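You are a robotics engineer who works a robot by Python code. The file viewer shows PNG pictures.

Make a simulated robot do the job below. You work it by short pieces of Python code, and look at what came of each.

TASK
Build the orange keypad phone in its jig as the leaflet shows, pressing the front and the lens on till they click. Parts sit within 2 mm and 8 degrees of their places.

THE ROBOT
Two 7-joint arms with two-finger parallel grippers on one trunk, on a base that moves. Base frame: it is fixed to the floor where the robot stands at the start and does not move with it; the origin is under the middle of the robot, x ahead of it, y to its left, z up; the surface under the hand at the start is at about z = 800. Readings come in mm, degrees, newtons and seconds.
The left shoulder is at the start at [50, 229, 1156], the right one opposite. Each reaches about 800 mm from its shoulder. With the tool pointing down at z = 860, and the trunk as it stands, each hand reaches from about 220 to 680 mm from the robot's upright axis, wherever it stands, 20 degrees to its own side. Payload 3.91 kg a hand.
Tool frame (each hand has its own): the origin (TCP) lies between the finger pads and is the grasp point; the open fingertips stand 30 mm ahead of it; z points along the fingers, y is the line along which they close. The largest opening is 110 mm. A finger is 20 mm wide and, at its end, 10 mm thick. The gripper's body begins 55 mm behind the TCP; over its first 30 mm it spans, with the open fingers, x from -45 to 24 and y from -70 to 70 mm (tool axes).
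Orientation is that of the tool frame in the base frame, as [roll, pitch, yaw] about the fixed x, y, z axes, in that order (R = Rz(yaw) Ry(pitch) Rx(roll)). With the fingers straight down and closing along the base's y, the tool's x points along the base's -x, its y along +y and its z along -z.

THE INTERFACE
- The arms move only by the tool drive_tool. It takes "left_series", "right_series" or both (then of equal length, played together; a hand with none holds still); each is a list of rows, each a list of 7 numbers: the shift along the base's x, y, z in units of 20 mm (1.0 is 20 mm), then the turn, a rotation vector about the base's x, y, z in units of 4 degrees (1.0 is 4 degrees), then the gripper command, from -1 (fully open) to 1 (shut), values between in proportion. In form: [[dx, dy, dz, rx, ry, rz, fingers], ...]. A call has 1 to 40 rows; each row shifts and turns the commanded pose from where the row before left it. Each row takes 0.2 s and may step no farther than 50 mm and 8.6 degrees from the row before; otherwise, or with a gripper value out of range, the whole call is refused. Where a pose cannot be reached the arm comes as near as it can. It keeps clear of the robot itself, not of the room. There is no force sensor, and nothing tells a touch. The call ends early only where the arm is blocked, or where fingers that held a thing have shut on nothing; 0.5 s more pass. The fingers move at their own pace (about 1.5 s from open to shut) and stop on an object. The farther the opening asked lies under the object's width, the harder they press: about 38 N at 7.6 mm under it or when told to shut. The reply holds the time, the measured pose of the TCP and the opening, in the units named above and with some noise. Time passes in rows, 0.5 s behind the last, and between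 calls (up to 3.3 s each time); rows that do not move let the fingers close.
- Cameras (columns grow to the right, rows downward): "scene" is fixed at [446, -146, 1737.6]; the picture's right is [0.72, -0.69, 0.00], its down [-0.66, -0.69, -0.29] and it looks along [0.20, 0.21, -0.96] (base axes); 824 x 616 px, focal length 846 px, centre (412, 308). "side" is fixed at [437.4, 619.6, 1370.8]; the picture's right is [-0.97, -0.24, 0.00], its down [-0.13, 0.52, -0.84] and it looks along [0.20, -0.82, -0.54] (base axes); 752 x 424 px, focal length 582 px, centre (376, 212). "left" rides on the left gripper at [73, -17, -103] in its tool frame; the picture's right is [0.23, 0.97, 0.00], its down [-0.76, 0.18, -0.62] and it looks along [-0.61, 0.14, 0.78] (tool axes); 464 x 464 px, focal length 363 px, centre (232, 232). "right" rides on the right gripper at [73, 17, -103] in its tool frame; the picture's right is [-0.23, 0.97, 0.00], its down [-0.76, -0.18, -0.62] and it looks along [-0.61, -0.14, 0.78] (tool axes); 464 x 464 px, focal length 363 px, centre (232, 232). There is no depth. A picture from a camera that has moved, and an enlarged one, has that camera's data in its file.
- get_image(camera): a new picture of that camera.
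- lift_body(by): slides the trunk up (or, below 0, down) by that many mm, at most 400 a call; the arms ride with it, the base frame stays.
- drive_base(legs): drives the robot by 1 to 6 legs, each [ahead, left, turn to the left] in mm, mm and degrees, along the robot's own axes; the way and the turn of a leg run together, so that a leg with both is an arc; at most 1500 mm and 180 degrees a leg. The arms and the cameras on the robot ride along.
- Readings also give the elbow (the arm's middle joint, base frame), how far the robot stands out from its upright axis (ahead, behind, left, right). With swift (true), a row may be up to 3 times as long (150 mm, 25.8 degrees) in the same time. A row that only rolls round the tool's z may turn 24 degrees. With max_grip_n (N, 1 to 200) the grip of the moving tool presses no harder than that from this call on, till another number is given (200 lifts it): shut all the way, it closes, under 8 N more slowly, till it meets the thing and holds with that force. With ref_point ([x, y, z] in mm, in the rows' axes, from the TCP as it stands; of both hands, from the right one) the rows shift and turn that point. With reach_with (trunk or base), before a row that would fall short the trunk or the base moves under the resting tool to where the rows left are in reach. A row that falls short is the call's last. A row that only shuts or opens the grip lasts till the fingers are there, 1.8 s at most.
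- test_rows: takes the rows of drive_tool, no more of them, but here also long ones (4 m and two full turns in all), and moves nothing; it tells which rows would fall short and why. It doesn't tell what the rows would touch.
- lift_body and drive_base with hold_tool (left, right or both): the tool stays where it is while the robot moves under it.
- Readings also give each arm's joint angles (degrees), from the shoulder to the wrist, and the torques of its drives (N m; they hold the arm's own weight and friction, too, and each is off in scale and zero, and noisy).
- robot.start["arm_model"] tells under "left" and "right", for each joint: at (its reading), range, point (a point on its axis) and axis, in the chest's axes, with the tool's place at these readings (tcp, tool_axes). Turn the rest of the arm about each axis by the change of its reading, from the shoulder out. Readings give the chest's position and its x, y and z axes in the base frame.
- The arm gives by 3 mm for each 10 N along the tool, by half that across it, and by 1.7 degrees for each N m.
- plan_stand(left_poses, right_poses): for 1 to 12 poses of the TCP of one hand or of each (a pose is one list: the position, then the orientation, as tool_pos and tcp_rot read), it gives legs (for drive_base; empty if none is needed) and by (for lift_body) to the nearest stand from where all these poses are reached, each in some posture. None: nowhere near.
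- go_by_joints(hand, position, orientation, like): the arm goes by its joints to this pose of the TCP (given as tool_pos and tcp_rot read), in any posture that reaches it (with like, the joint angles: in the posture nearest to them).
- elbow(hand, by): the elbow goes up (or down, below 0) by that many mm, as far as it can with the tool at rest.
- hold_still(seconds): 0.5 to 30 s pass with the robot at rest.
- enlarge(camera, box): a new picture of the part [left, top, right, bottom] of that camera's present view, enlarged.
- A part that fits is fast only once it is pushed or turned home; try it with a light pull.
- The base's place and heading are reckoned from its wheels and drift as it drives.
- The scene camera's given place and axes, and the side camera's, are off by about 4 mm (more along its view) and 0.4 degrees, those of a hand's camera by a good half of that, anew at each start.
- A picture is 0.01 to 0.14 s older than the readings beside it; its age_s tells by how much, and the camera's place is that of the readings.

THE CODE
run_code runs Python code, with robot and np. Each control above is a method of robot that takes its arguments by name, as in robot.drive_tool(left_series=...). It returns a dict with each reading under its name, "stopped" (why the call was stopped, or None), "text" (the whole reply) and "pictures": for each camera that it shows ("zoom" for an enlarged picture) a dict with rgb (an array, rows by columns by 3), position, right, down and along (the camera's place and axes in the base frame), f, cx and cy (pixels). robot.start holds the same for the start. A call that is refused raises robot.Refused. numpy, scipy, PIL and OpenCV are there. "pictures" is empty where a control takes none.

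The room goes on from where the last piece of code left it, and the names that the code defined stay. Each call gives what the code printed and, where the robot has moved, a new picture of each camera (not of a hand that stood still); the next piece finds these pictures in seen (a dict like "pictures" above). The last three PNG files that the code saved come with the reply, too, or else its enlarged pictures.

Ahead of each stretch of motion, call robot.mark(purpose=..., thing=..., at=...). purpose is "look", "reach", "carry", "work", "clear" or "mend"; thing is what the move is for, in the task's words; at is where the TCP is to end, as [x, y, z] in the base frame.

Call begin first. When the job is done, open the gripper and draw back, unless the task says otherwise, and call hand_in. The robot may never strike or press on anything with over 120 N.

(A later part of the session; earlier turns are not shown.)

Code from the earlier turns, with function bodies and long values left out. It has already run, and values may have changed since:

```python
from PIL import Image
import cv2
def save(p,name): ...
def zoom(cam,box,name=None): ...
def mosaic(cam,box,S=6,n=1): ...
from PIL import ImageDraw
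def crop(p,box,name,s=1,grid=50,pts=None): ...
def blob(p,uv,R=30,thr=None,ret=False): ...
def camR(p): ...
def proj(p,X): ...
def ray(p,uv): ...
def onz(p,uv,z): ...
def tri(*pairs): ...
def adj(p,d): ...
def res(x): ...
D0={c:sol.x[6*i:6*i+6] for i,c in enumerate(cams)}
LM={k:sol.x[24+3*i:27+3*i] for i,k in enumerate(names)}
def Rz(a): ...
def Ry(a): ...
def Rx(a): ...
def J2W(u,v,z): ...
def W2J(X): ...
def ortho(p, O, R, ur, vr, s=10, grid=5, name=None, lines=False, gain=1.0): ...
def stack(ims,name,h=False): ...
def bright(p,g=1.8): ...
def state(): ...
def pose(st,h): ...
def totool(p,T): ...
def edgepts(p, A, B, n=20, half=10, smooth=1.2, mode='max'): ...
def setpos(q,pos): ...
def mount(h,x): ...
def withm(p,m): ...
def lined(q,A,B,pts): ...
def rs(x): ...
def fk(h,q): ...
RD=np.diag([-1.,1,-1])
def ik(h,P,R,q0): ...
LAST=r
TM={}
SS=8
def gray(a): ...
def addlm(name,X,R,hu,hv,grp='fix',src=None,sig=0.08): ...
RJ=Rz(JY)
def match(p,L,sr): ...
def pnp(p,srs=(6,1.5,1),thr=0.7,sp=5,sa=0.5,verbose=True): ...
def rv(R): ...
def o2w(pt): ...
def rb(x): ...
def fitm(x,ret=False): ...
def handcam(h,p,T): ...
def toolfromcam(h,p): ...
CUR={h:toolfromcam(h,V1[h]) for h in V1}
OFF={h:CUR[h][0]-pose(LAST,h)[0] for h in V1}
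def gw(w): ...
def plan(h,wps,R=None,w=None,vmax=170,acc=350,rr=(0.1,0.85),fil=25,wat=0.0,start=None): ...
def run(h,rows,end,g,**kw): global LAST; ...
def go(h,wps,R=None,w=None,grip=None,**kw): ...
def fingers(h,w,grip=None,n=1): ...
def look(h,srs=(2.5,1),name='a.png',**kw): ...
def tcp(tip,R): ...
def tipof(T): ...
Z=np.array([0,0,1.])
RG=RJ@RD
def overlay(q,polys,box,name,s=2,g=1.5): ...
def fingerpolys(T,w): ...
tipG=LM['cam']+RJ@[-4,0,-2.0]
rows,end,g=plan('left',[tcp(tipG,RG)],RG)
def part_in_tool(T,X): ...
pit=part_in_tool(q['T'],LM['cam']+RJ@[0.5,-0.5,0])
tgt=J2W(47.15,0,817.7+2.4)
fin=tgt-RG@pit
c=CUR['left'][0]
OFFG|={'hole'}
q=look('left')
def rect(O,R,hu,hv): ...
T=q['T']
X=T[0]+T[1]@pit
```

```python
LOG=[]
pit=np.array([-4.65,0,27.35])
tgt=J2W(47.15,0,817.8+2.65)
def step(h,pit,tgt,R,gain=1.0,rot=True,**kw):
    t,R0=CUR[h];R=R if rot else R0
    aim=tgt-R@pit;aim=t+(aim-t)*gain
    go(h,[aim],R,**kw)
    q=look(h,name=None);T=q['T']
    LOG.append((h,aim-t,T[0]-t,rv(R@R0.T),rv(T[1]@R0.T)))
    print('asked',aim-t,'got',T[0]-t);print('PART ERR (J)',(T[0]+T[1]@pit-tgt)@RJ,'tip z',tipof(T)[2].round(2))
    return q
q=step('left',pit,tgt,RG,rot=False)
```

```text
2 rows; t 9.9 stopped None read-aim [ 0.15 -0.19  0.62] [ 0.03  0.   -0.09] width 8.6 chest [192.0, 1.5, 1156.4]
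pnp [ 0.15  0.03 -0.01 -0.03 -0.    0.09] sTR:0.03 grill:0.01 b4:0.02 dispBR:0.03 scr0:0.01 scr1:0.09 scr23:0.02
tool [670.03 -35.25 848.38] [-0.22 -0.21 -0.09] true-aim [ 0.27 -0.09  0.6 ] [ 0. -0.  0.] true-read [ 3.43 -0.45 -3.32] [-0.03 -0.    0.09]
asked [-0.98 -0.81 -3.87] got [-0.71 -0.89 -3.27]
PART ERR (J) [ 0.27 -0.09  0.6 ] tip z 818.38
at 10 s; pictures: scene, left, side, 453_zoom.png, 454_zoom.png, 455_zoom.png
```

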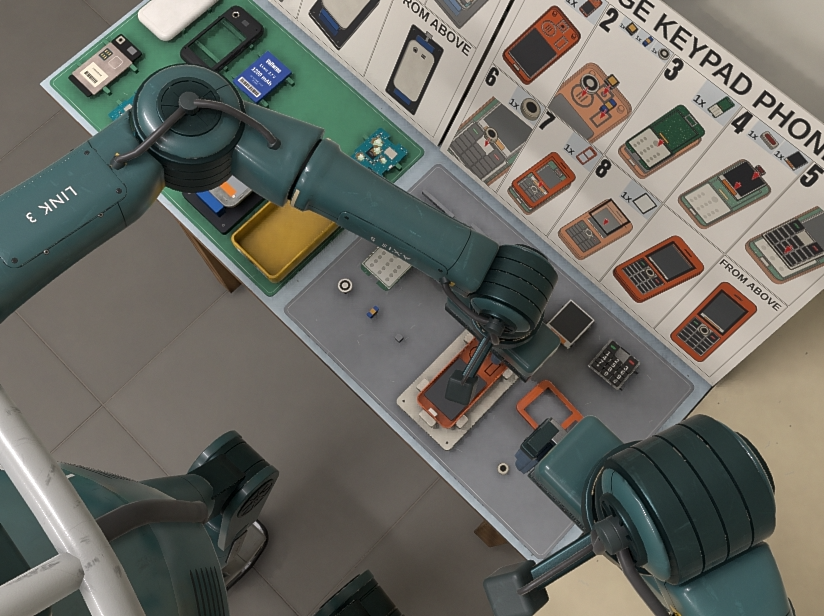

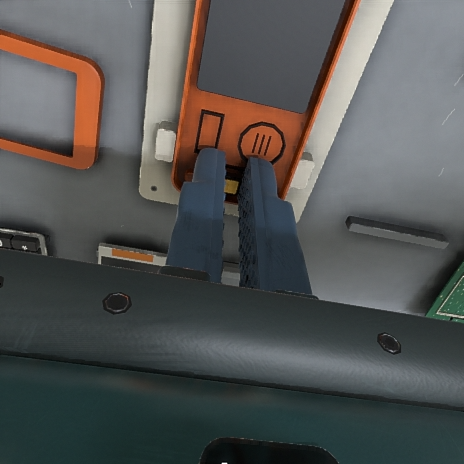

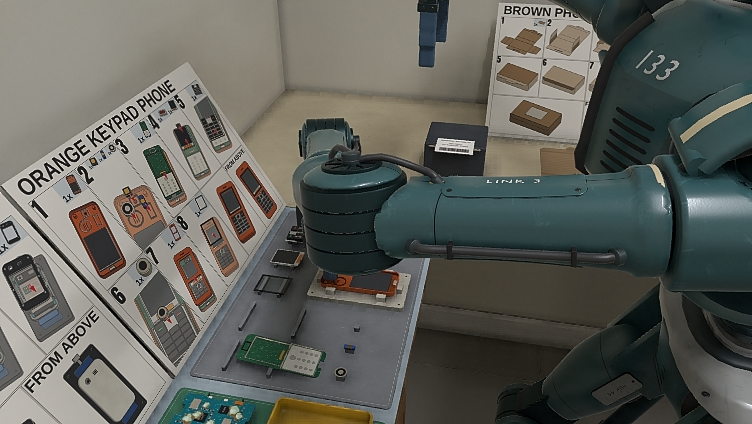

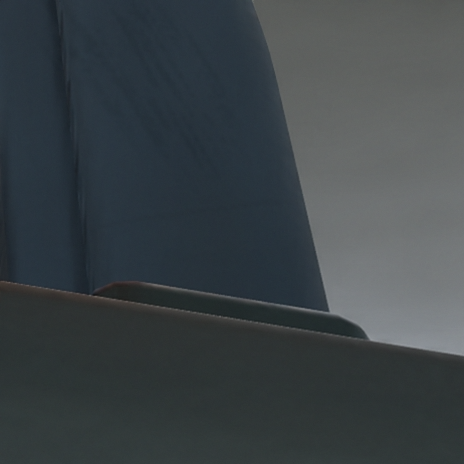

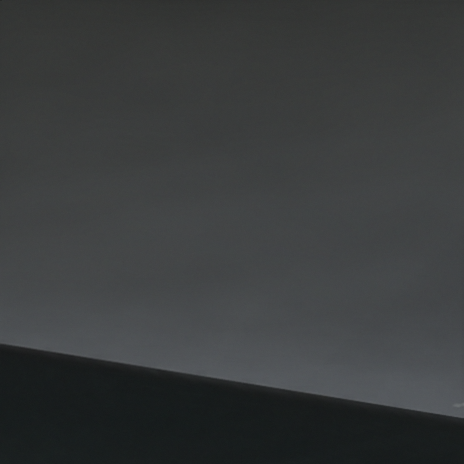

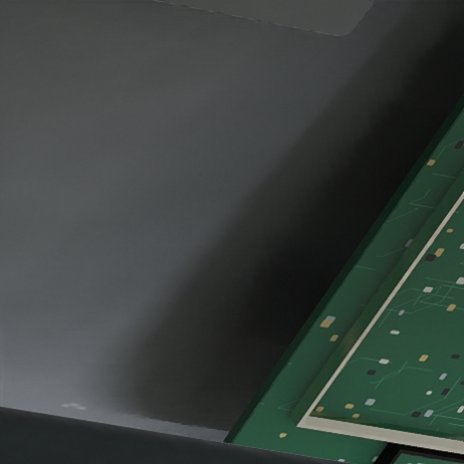

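```python
def sidelook(box=[295,245,420,315]): return adj(mosaic('side',box),D0['side'])
def scenelook(box=[385,305,545,455]): return adj(mosaic('scene',box),D0['scene'])
q=step('left',pit,tgt+RJ@[-0.05,0,-0.1],RG,rot=False)
sd=sidelook();overlay(sd,fingerpolys(q['T'],8.6),[50,80,450,350],'a.png',s=2.5)
```

```text
2 rows; t 10.3 stopped None read-aim [-0.5   0.41  0.62] [-0.07 -0.1   0.01] width 8.6 chest [192.0, 1.6, 1156.4]
pnp [-0.34 -0.36 -0.17  0.06  0.04  0.01] sTR:0.04 grill:0.03 b4:0.02 dispBR:0.03 scr0:0.07 scr1:0.11 scr23:0.03
tool [668.77 -34.99 848.09] [-0.23 -0.27 -0.07] true-aim [-0.93  0.18  0.41] [-0.01 -0.06  0.02] true-read [ 2.87 -0.79 -3.51] [0.06 0.04 0.01]
asked [-0.32  0.08 -0.7 ] got [-1.26  0.26 -0.29]
PART ERR (J) [-0.9   0.2   0.41] tip z 818.09
at 10 s; pictures: scene, side, a.png
```

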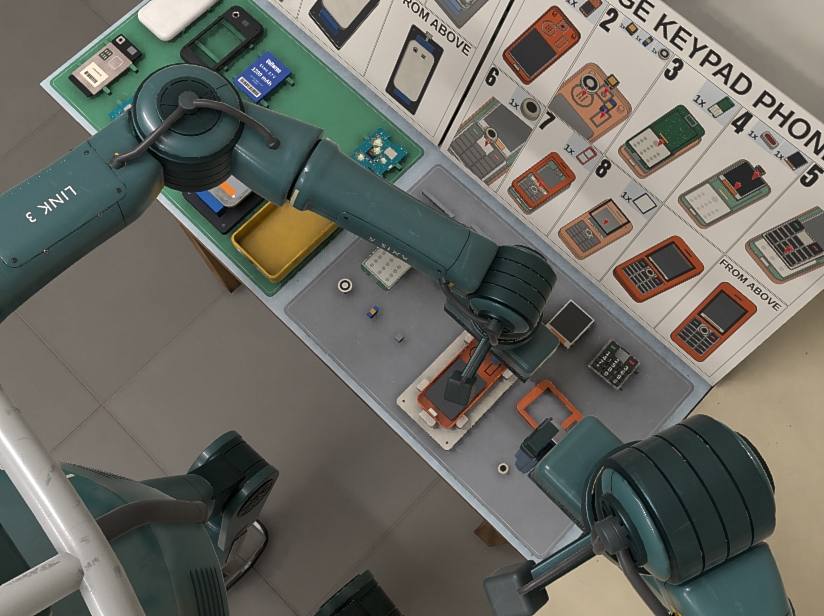

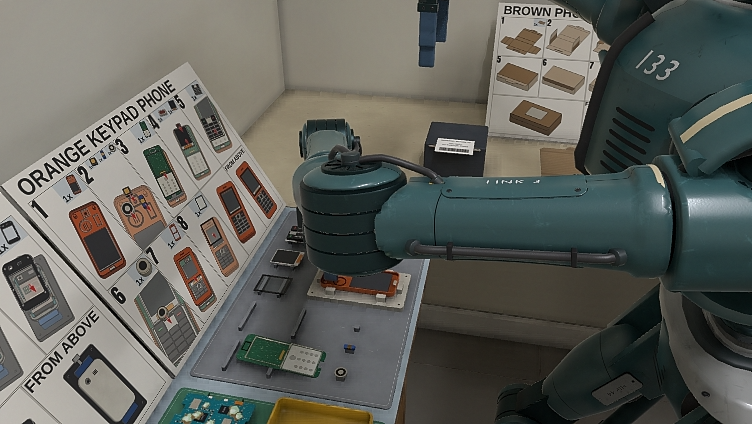

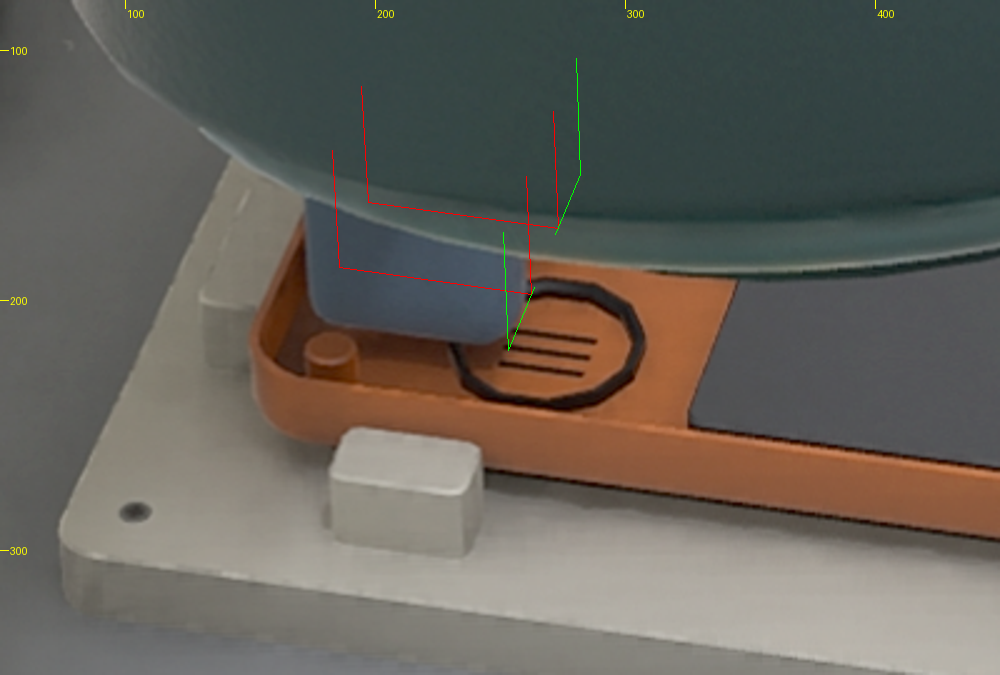

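```python
print(LAST['text'])
q=look('left',name=None);T=q['T'];print('PART ERR (J)',(T[0]+T[1]@pit-tgt)@RJ)
LAST=robot.hold_still(seconds=0.5);print(LAST['t'],LAST['left_joint angles'],LAST['left_tool_pos'])
q=look('left',name=None);T=q['T'];print('PART ERR (J)',(T[0]+T[1]@pit-tgt)@RJ)
Image.new('RGB',(8,8)).save('a.png')
```

```text
t: 10.3
left_tool_pos: [665.9, -34.2, 851.6]
left_tcp_rot: [-179.7, 0.3, -178.0]
left_width: 8.6
left_joint angles: [83.2, 4.0, -102.1, 74.0, -93.4, 75.8, -107.2]
left_joint torques: [16.32, -1.47, 5.96, 0.59, 0.0, 0.0, -0.01]
left_elbow: [548.7, 236.1, 1115.3]
right_tool_pos: [555.4, -203.8, 1146.4]
right_tcp_rot: [-180.0, 0.0, -179.7]
right_width: 110.2
right_joint angles: [100.5, 50.3, -66.2, 115.3, -68.7, 115.1, -108.8]
right_joint torques: [10.45, -1.09, 5.61, -1.19, -0.14, 0.13, 0.09]
right_elbow: [452.2, -450.2, 1202.1]
left joints allow a turn about the tool's z of: [60.0, -280.0]
trunk travel left (down, up): [-376.0, 127.0]
robot x, y, heading: [192.1, 4.3, 0.4]
stands out: [517.0, 295.0, 295.0, 524.0]
chest position: [192.0, 1.6, 1156.4]
chest axes: [[1.0, 0.0061, 0.0], [-0.0061, 1.0, 0.0], [0.0, 0.0, 1.0]]
pnp [-0.34 -0.37 -0.18  0.06  0.04  0.01] sTR:0.04 grill:0.03 b4:0.02 dispBR:0.03 scr0:0.08 scr1:0.11 scr23:0.02
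tool [668.78 -34.99 848.09] [-0.23 -0.27 -0.07] true-aim [ 0.01 -0.   -0.01] [ 0. -0.  0.] true-read [ 2.88 -0.79 -3.51] [0.06 0.04 0.01]
PART ERR (J) [-0.94  0.2   0.31]
10.8 [83.2, 4.0, -102.1, 74.0, -93.4, 75.8, -107.2] [665.8, -34.4, 851.8]
pnp [-0.45 -0.25 -0.26 -0.03 -0.02  0.09] sTR:0.03 grill:0.07 b4:0.01 dispBR:0.05 scr0:0.01 scr1:0.09 scr23:0.01
tool [668.66 -35.14 848.25] [-0.23 -0.23 -0.09] true-aim [-0.11 -0.15  0.17] [ 0.    0.04 -0.02] true-read [ 2.86 -0.74 -3.55] [-0.03 -0.02  0.09]
PART ERR (J) [-1.08  0.05  0.47]
at 11 s; pictures: scene, side, a.png
```

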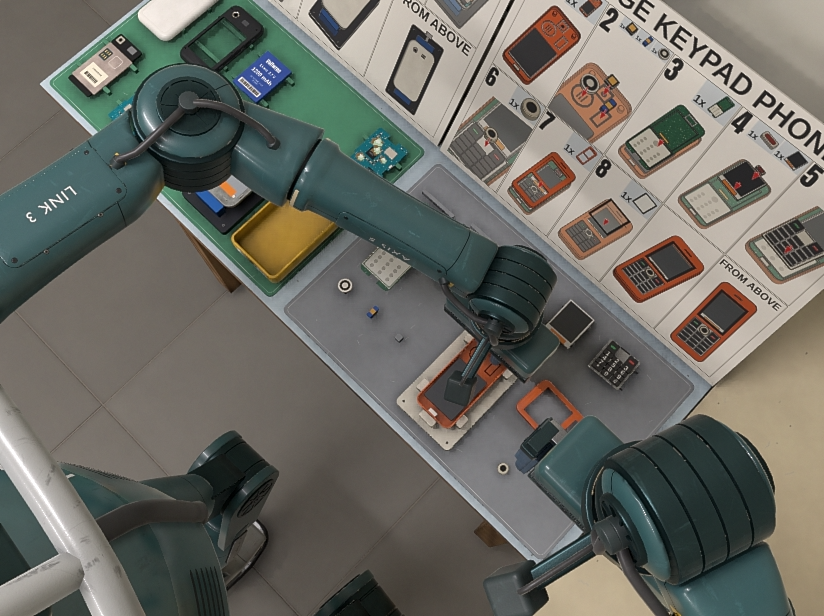

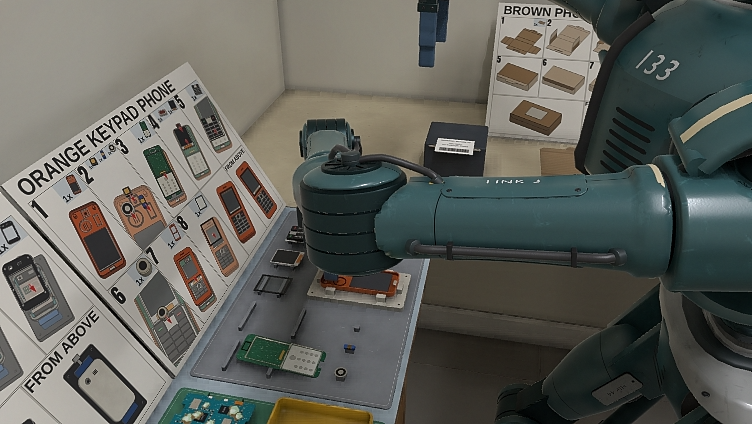

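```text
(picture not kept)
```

```python
PV={'left':0.07,'right':0.3}
CUR['left']=(q['T'][0]+np.array([0.3,0,-0.4]),q['T'][1])
_run=run
def run(h,rows,end,g,**kw):
    d=np.linalg.norm(end[0]-CUR[h][0]);a=np.linalg.norm(rv(end[1]@CUR[h][1].T))
    if d>1e-6: PV[h]+=0.17**2+(0.004*d)**2+(0.008*a)**2
    return _run(h,rows,end,g,**kw)
def look(h,srs=(2.5,1),name='a.png',upd=True,**kw):
    p=mosaic(h,[0,0,464,320]);T=pose(LAST,h)
    q=pnp(handcam(h,p,(T[0]+OFF[h],T[1])),srs=srs,sp=1.0,sa=0.12,**kw)
    t,R=toolfromcam(h,q);print('tool',t,rv(R@(RJ@RD).T),'true-aim',t-CUR[h][0],rv(R@CUR[h][1].T),'true-read',t-T[0],rv(R@T[1].T))
    if upd:
        K=PV[h]/(PV[h]+0.38**2);PV[h]*=1-K
        CUR[h]=(CUR[h][0]+K*(t-CUR[h][0]),R)
    q['T']=(t,R)
    if name: crop(bright(q,1.3),[0,0,2784,1920],name,s=0.5,grid=200)
    else: crop(bright(q,1.3),[900,700,1900,1400],'a.png',s=0.7,grid=200)
    return q
def step(h,pit,tgt,R=None,settle=1,**kw):
    t,R0=CUR[h];R=R0 if R is None else R
    aim=tgt-R@pit
    rows,end,g=plan(h,[aim],R,**kw)
    run(h,rows+[[0,0,0,0,0,0,g]]*settle,end,g)
    q=look(h,name=None);T=q['T']
    LOG.append((h,aim-t,T[0]-aim,rv(R@R0.T),rv(T[1]@R0.T)))
    print('asked',aim-t,'PART ERR (J)',(T[0]+T[1]@pit-tgt)@RJ,'tip z',tipof(T)[2].round(2))
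    return q
q=step('left',pit,tgt)
```

```text
3 rows; t 11.7 stopped None read-aim [-1.54 -0.29  0.12] [ 0.03  0.02 -0.09] width 8.6 chest [192.0, 1.5, 1156.4]
pnp [ 0.77  0.02 -0.18 -0.08 -0.05  0.04] sTR:0.08 grill:0.07 b4:0.03 dispBR:0.03 scr0:0.08 scr1:0.09 scr23:0.03
tool [669.04 -35.52 847.76] [-0.27 -0.25 -0.14] true-aim [-0.7  -0.36 -0.02] [-0.04 -0.02 -0.05] true-read [ 4.14 -0.62 -3.44] [-0.08 -0.05  0.04]
asked [ 0.78 -0.01 -0.07] PART ERR (J) [-0.7  -0.36 -0.02] tip z 817.76
at 12 s; pictures: scene, side, a.png
```

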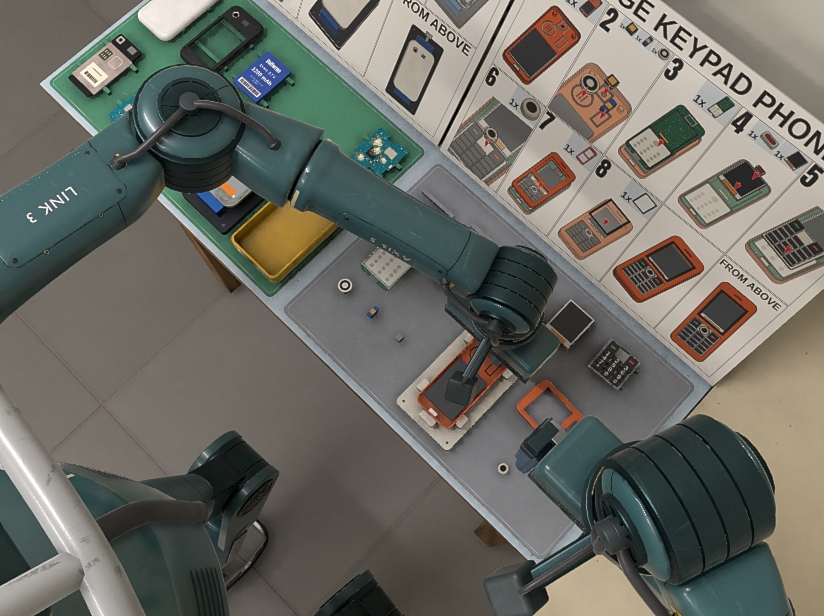

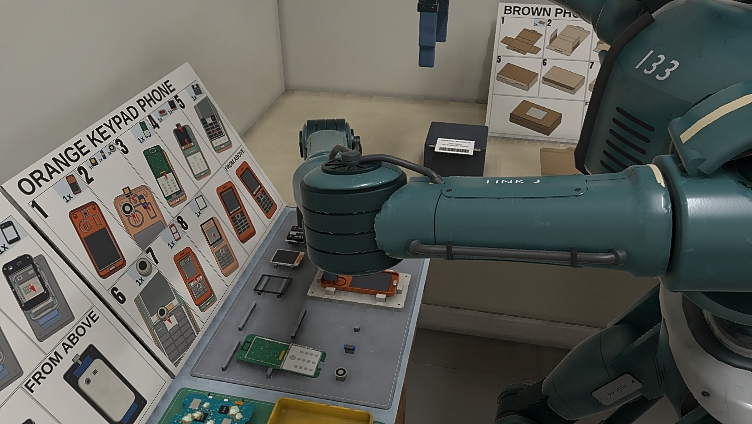

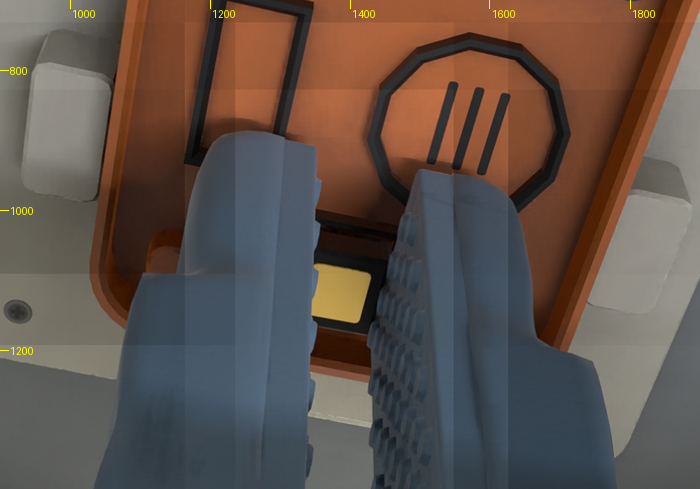

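```python
QN,RN=0.35,0.27
def run(h,rows,end,g,**kw):
    d=np.linalg.norm(end[0]-CUR[h][0]);a=np.linalg.norm(rv(end[1]@CUR[h][1].T))
    if d>1e-6: PV[h]+=QN**2+(0.004*d)**2+(0.008*a)**2
    return _run(h,rows,end,g,**kw)
def look(h,srs=(2.5,1),name='a.png',upd=True,**kw):
    p=mosaic(h,[0,0,464,320]);T=pose(LAST,h)
    q=pnp(handcam(h,p,(T[0]+OFF[h],T[1])),srs=srs,sp=1.0,sa=0.12,**kw)
    t,R=toolfromcam(h,q);print('tool',t,rv(R@(RJ@RD).T),'true-aim',t-CUR[h][0],rv(R@CUR[h][1].T),'true-read',t-T[0],rv(R@T[1].T),LAST[h+'_joint angles'],LAST[h+'_joint torques'])
    if upd:
        K=PV[h]/(PV[h]+RN**2);PV[h]*=1-K
        CUR[h]=(CUR[h][0]+K*(t-CUR[h][0]),R)
    q['T']=(t,R)
    if name: crop(bright(q,1.3),[0,0,2784,1920],name,s=0.5,grid=200)
    else: crop(bright(q,1.3),[900,700,1900,1400],'a.png',s=0.7,grid=200)
    return q
T=q['T'];CUR['left']=(T[0]+np.array([0.17,0.09,0]),T[1])
q=step('left',pit,tgt)
```

```text
3 rows; t 12.4 stopped None read-aim [-1.43  1.58 -0.08] [ 0.08  0.05 -0.04] width 8.6 chest [192.0, 1.5, 1156.4]
pnp [ 1.5  -1.07  0.19 -0.08 -0.02  0.05] sTR:0.09 grill:0.03 b4:0.02 dispBR:0.04 scr1:0.10 scr23:0.03
tool [669.83 -34.69 847.9 ] [-0.27 -0.23 -0.13] true-aim [0.09 0.44 0.12] [0.   0.02 0.01] true-read [ 4.83 -1.69 -3.1 ] [-0.08 -0.02  0.05] [83.1, 3.9, -102.1, 73.7, -93.4, 75.8, -107.5] [15.83, -0.78, 6.13, 0.49, -0.01, -0.05, -0.03]
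asked [0.52 0.29 0.02] PART ERR (J) [0.1  0.44 0.12] tip z 817.9
at 12 s; pictures: scene, side, a.png
```

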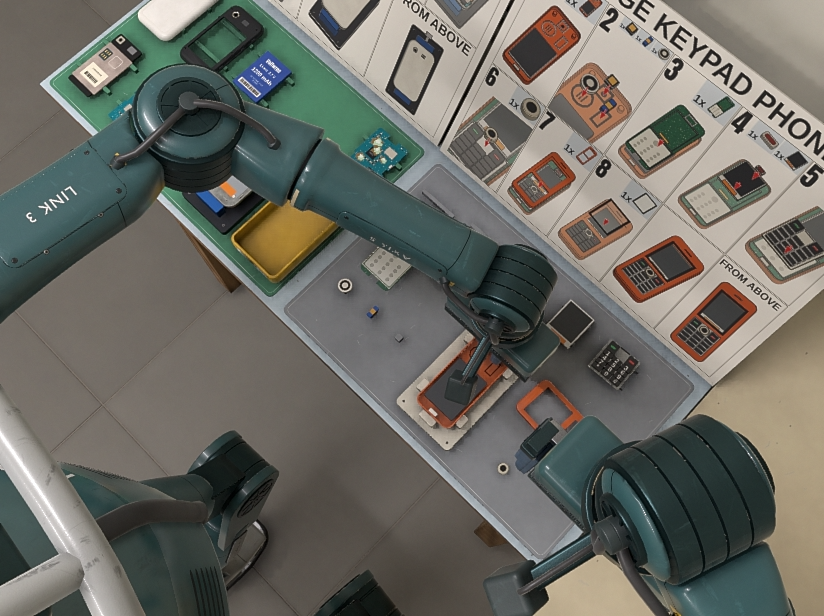

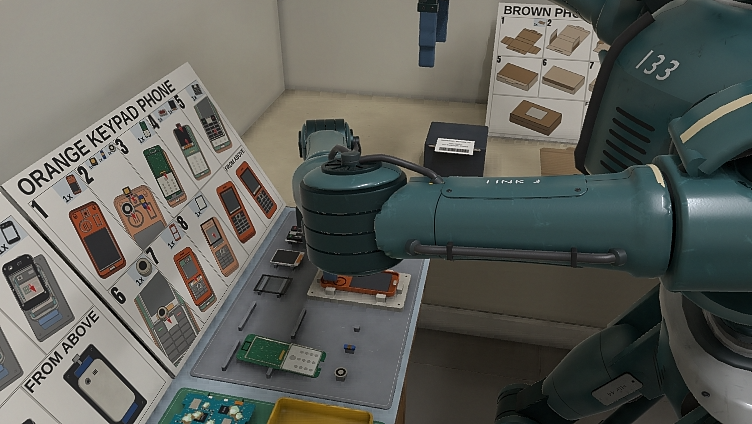

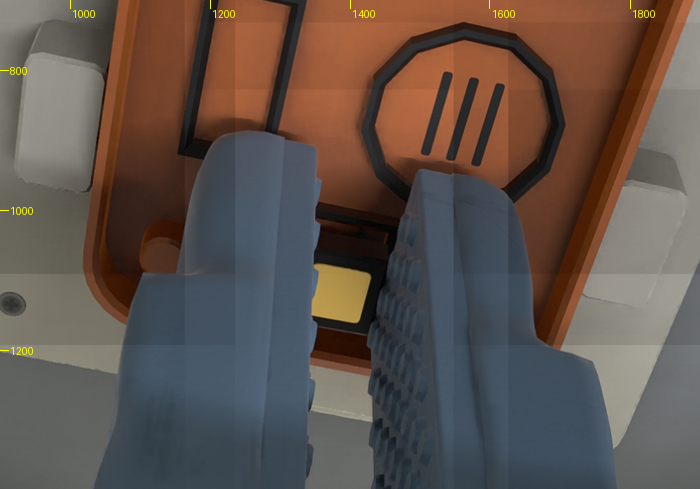

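```python
robot.mark(purpose='clear',thing='camera module',at=list(CUR['left'][0]-OFF['left']))
T0=q['T']
fingers('left',15)
q=look('left',name=None,upd=False);print('moved',q['T'][0]-T0[0])
overlay(q,[(rect(J2W(47.15,0,817.25),RJ,3.05,3.05),(0,255,255)),(rect(J2W(47.15,0,815.1),RJ,6.1,6.1),(0,255,0))],[1150,850,1650,1300],'a.png',s=2)
```

```text
1 rows; t 13.0 stopped None read-aim [-1.4   1.37 -0.16] [0.07 0.12 0.05] width 15.4 chest [192.0, 1.6, 1156.4]
pnp [ 1.51 -1.5  -0.06  0.03 -0.09  0.04] sTR:0.03 grill:0.20 b4:0.01 dispBR:0.04 scr0:0.14 scr1:0.12 scr23:0.01
tool [670.06 -34.83 847.77] [-0.16 -0.19 -0.04] true-aim [ 0.26 -0.02 -0.1 ] [0.11 0.04 0.09] true-read [ 4.96 -1.93 -3.23] [ 0.03 -0.09  0.04] [83.1, 3.9, -102.1, 73.7, -93.4, 75.8, -107.5] [15.76, -1.02, 5.94, 0.57, 0.0, -0.03, -0.02]
moved [ 0.23 -0.14 -0.13]
at 13 s; pictures: scene, left, side, a.png
```

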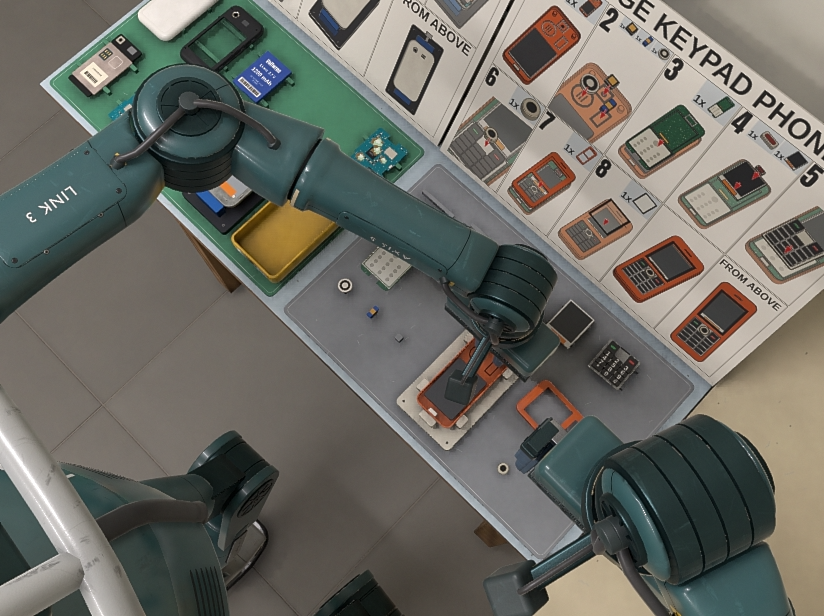

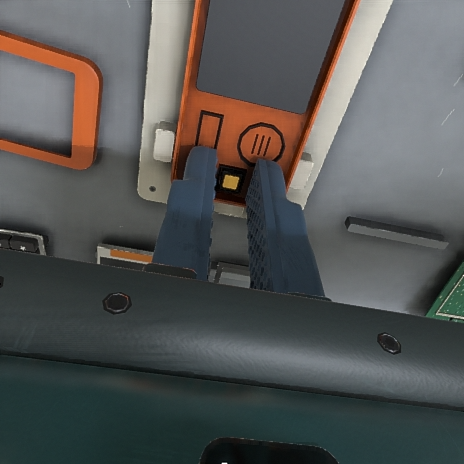

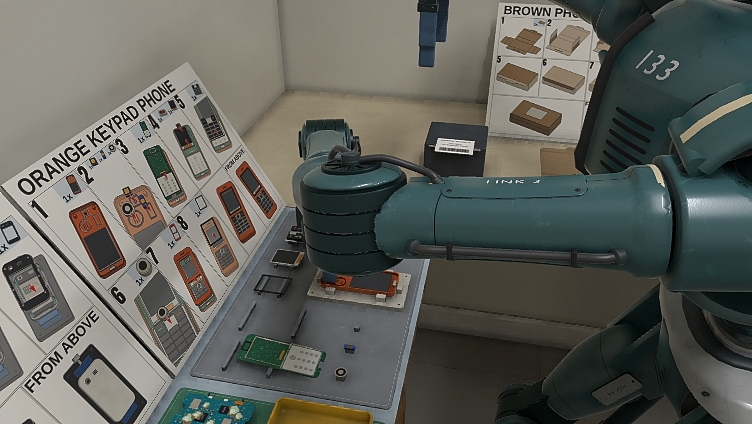

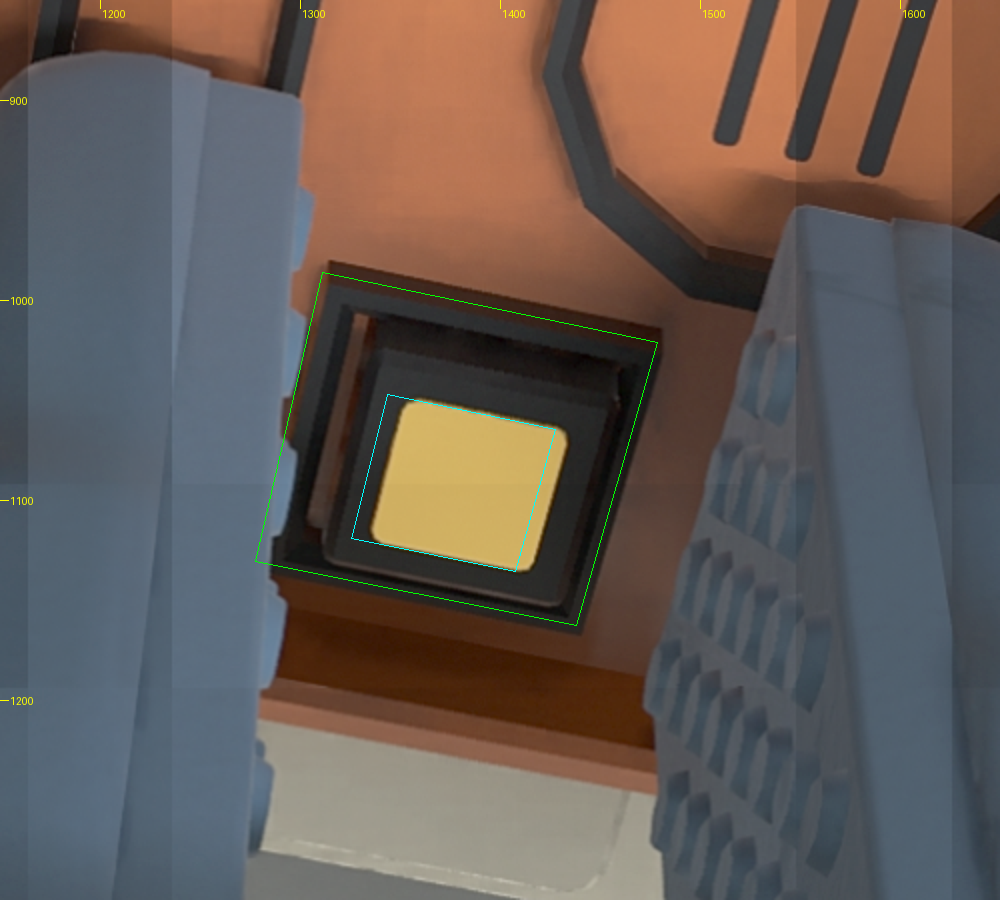

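```python
R90=Rz(90)@RG
LM['mot']=LM['mot']+RJ@[-0.05,0.15,0];LM['mot'][2]=809.35
def approach(h,tip,R,w,thing,zc=868,above=0.0,**kw):
    aim=tcp(tip,R)+above*Z;c=CUR[h][0]
    rows,end,g=plan(h,[np.r_[c[:2],max(zc,c[2]+1)],np.r_[aim[:2],zc],aim],R,w=w,**{**dict(fil=14,wat=0.08,vmax=150),**kw})
    rows+=[[0,0,0,0,0,0,g]]
    tx=robot.test_rows(**{h+'_series':rows})['text']
    assert 'every row' in tx,tx
    robot.mark(purpose='reach',thing=thing,at=[float(v) for v in tcp(tip,R)-OFF[h]])
    run(h,rows,end,g)
    q=look(h);print('TIP ERR (tool-ish J)',(tipof(q['T'])-tip)@RJ);return q
OFF['left']=np.array([3.6,-0.7,-3.35])
tipG=LM['mot']+RJ@[0,3,-1.9]
q=approach('left',tipG,R90,25,'blue vibration motor')
```

```text
24 rows; t 18.2 stopped None read-aim [-0.95 -0.83 -0.8 ] [-0.    0.1  -0.18] width 25.6 chest [192.0, 1.5, 1156.4]
pnp [ 0.94  0.58 -0.36 -0.02 -0.1   0.03] spk:0.04 d00:0.04 d01:0.03 d02:0.07 d10:0.02 d11:0.01 d12:0.02 d20:0.04 d21:0.01 d22:0.02 d30:0.03 d31:0.01 d32:0.01 dome:0.02 scr0:0.02 scr1:0.16 scr2:0.13 scr4:0.01
tool [606.49  95.73 836.23] [-0.02  0.02 89.85] true-aim [ 0.13 -0.3  -1.22] [-0.02  0.   -0.15] true-read [ 4.69 -0.17 -3.77] [-0.02 -0.1   0.03] [83.7, 29.9, -105.8, 104.4, -100.3, 73.1, -11.7] [14.3, 0.16, 6.51, 1.31, 0.03, 0.04, 0.02]
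TIP ERR (tool-ish J) [ 0.12 -0.32 -1.22]
at 18 s; pictures: scene, left, side, a.png
```

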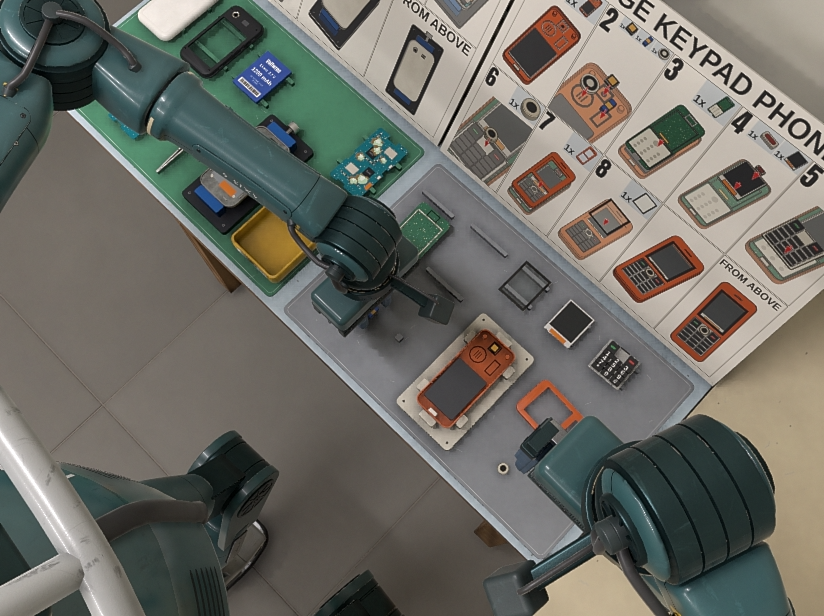

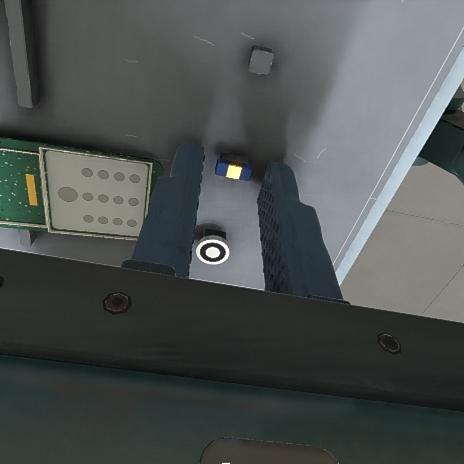

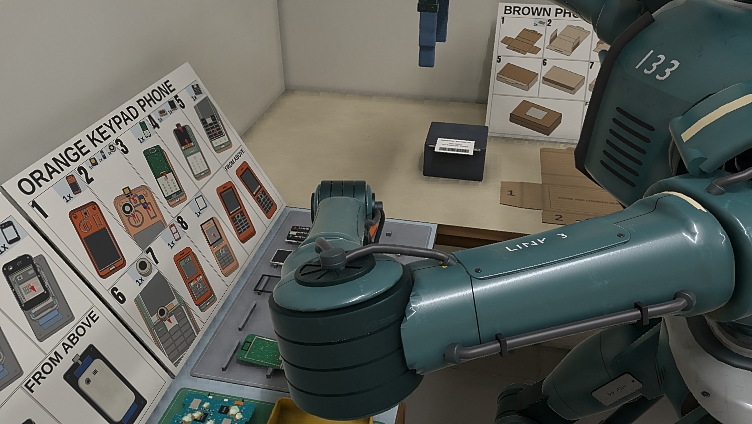

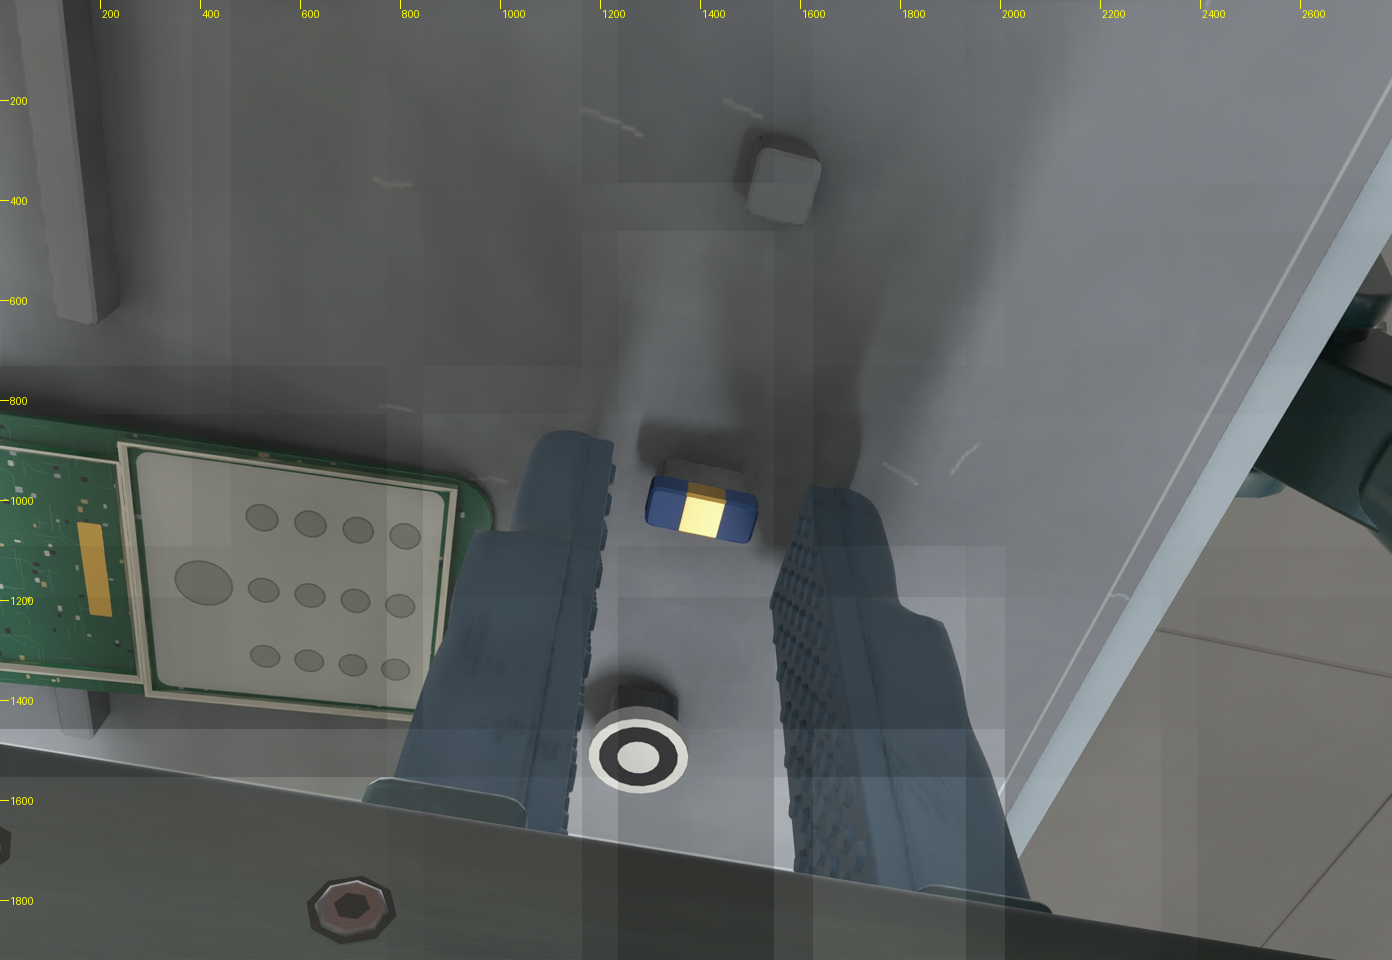

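```python
def mosaic(cam,box,S=6):
    base=robot.get_image(camera=cam)['pictures'][cam]
    H,W=base['rgb'].shape[:2];l,t,r,b=box;tw,th=W//S,H//S
    out=np.zeros(((b-t)*S,(r-l)*S,3),np.float32); wt=np.zeros(out.shape[:2],np.float32)
    f=base['f']*S; cx=(base['cx']-l)*S; cy=(base['cy']-t)*S
    xs=np.unique(np.round(np.linspace(l,max(l,r-tw),int(np.ceil((r-l-tw)/(tw-8)))+1)).astype(int)) if r-l>tw else [min(l,W-tw)]
    ys=np.unique(np.round(np.linspace(t,max(t,b-th),int(np.ceil((b-t-th)/(th-8)))+1)).astype(int)) if b-t>th else [min(t,H-th)]
    for y in ys:
        for x in xs:
            p=zoom(cam,[int(x),int(y),int(x+tw),int(y+th)]);a=p['rgb'].astype(np.float32)
            a*=base['rgb'][y:y+th,x:x+tw].reshape(-1,3).mean(0)/a.reshape(-1,3).mean(0)
            s=f/p['f'];M=np.array([[s,0,cx-s*p['cx']+0.5*s-0.5],[0,s,cy-s*p['cy']+0.5*s-0.5]])
            hh,ww=a.shape[:2];w0=np.outer(np.clip(np.minimum(np.arange(hh),np.arange(hh)[::-1])+.5,0,40),np.clip(np.minimum(np.arange(ww),np.arange(ww)[::-1])+.5,0,40)).astype(np.float32)
            out+=cv2.warpAffine(a*w0[...,None],M,out.shape[1::-1],flags=cv2.INTER_LINEAR);wt+=cv2.warpAffine(w0,M,out.shape[1::-1],flags=cv2.INTER_LINEAR)
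    out/=np.maximum(wt,1e-6)[...,None]
    return dict(rgb=np.clip(out,0,255).astype(np.uint8),position=np.array(base['position']),right=np.array(base['right']),down=np.array(base['down']),along=np.array(base['along']),f=f,cx=cx,cy=cy,cam=cam)
sc=scenelook()
for k in ['sTL','sTR','sBL','sBR','grill']: print(k,match(sc,TM[k],1.5)[:2])
ortho(sc,J2W(0,0,817.25),RJ,(10,65),(-30,30),s=14,name='b.png',gain=1.2)
q=step('left',np.array([0,0,30.]),tipG,R90)
```

```text
sTL (array([-0.05, -0.03,  0.  ]), np.float32(0.9918064))
sTR (array([-0.04,  0.01,  0.  ]), np.float32(0.99767923))
sBL (array([ 0.01, -0.01,  0.  ]), np.float32(0.9994802))
sBR (array([0.04, 0.05, 0.  ]), np.float32(0.9971746))
grill (array([0.15, 0.28, 0.  ]), np.float32(0.98736006))
3 rows; t 18.8 stopped None read-aim [-1.15 -0.63  0.4 ] [-0.1  -0.   -0.18] width 25.6 chest [192.0, 1.5, 1156.4]
pnp [ 1.29  0.49  0.1   0.   -0.05  0.08] spk:0.02 d00:0.01 d01:0.01 d02:0.02 d10:0.01 d11:0.01 d12:0.01 d20:0.02 d21:0.01 d22:0.02 d30:0.01 d31:0.00 d32:0.01 dome:0.01 b0:0.01 scr0:0.12 scr1:0.07 scr2:0.03 scr4:0.03
tool [606.47  95.87 837.94] [-0.12  0.04 89.9 ] true-aim [ 0.12 -0.16  0.49] [-0.1  -0.05 -0.1 ] true-read [ 4.87 -0.23 -3.26] [ 0.   -0.05  0.08] [83.9, 30.0, -105.7, 104.5, -100.2, 73.3, -11.7] [14.13, 0.09, 6.32, 1.4, 0.03, 0.0, -0.04]
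asked [-0.12  0.28  1.14] PART ERR (J) [ 0.14 -0.22  0.49] tip z 807.94
at 19 s; pictures: scene, side, b.png, a.png
```

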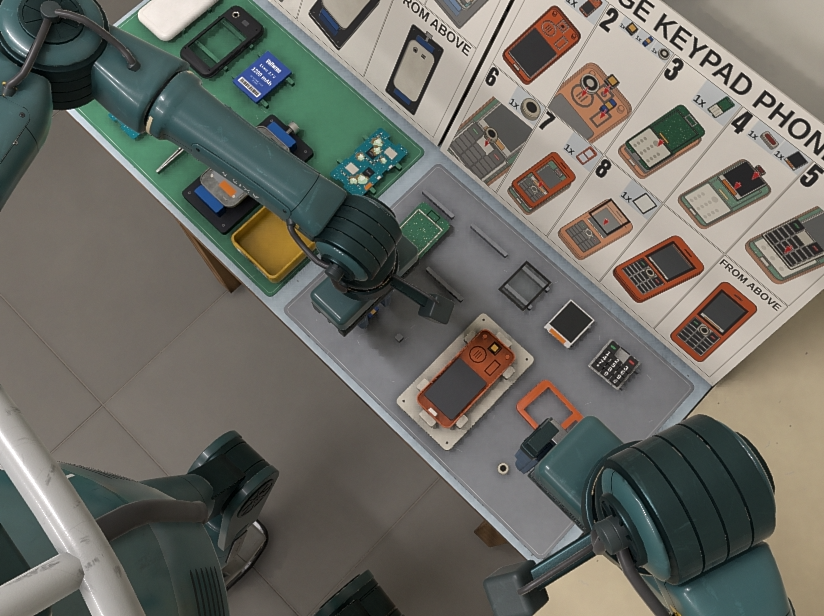

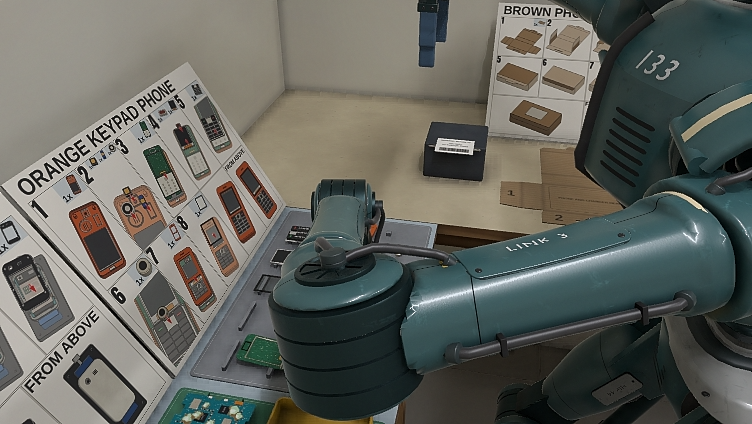

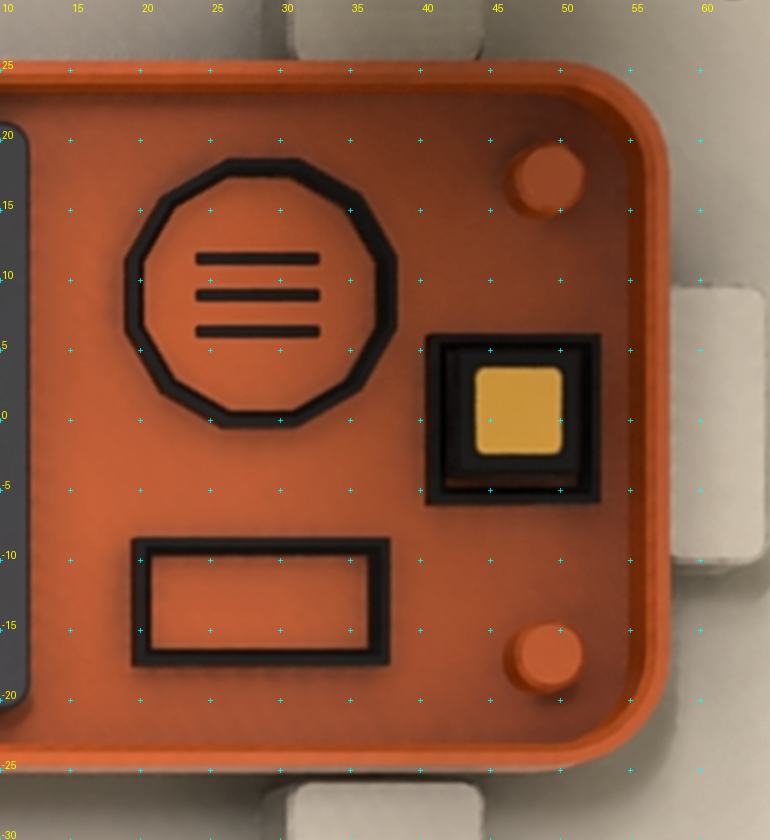

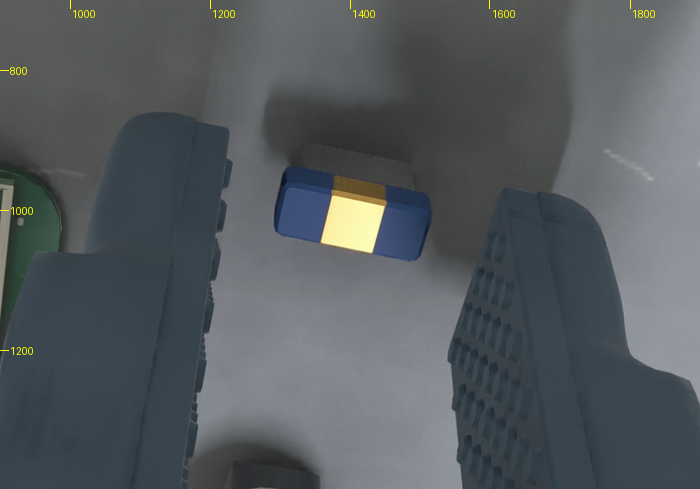

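```python
def held(q,L,sr=2.5):
    m=match(q,L,sr);print('part shift',None if m is None else (m[0],m[1]));return m
def lmcopy(X,R,hu,hv,src):
    return dict(X=np.array(X,float),R=R,h=(hu,hv),t=gray(ortho(src,X,R,(-hu,hu),(-hv,hv),s=SS,grid=0)))
q0=q;Lm=lmcopy(LM['mot'],RJ,4,3.5,q0)
fingers('left',0,grip=6)
q=look('left',name=None,upd=False);m=held(q,Lm)
stack([ortho(bright(p,1.3),LM['mot'],RJ,(-12,12),(-9,7),s=26,grid=2) for p in (q0,q)],'a.png',h=True)
```

```text
1 rows; t 20.0 stopped None read-aim [-1.14 -0.51  0.15] [-0.    0.05  0.32] width 14.6 chest [192.0, 1.5, 1156.4]
pnp [ 1.4   0.53  0.13  0.   -0.03  0.17] d00:0.02 d01:0.00 d02:0.03 d10:0.01 d11:0.01 d12:0.01 d20:0.02 d21:0.01 d22:0.02 d30:0.01 d31:0.00 d32:0.01 dome:0.01 scr0:0.09 scr1:0.02 scr2:0.03 scr4:0.01
tool [606.53  95.87 838.07] [-0.1   0.05 90.39] true-aim [ 0.09 -0.04  0.27] [-0.    0.02  0.48] true-read [ 4.83 -0.23 -3.23] [ 0.   -0.03  0.17] [83.8, 30.0, -105.6, 104.5, -100.2, 73.3, -11.2] [13.82, -0.22, 6.13, 1.08, -0.03, -0.06, -0.05]
part shift (array([0.25, 0.23, 0.  ]), np.float32(0.90684015))
at 20 s; pictures: scene, left, side, a.png
```

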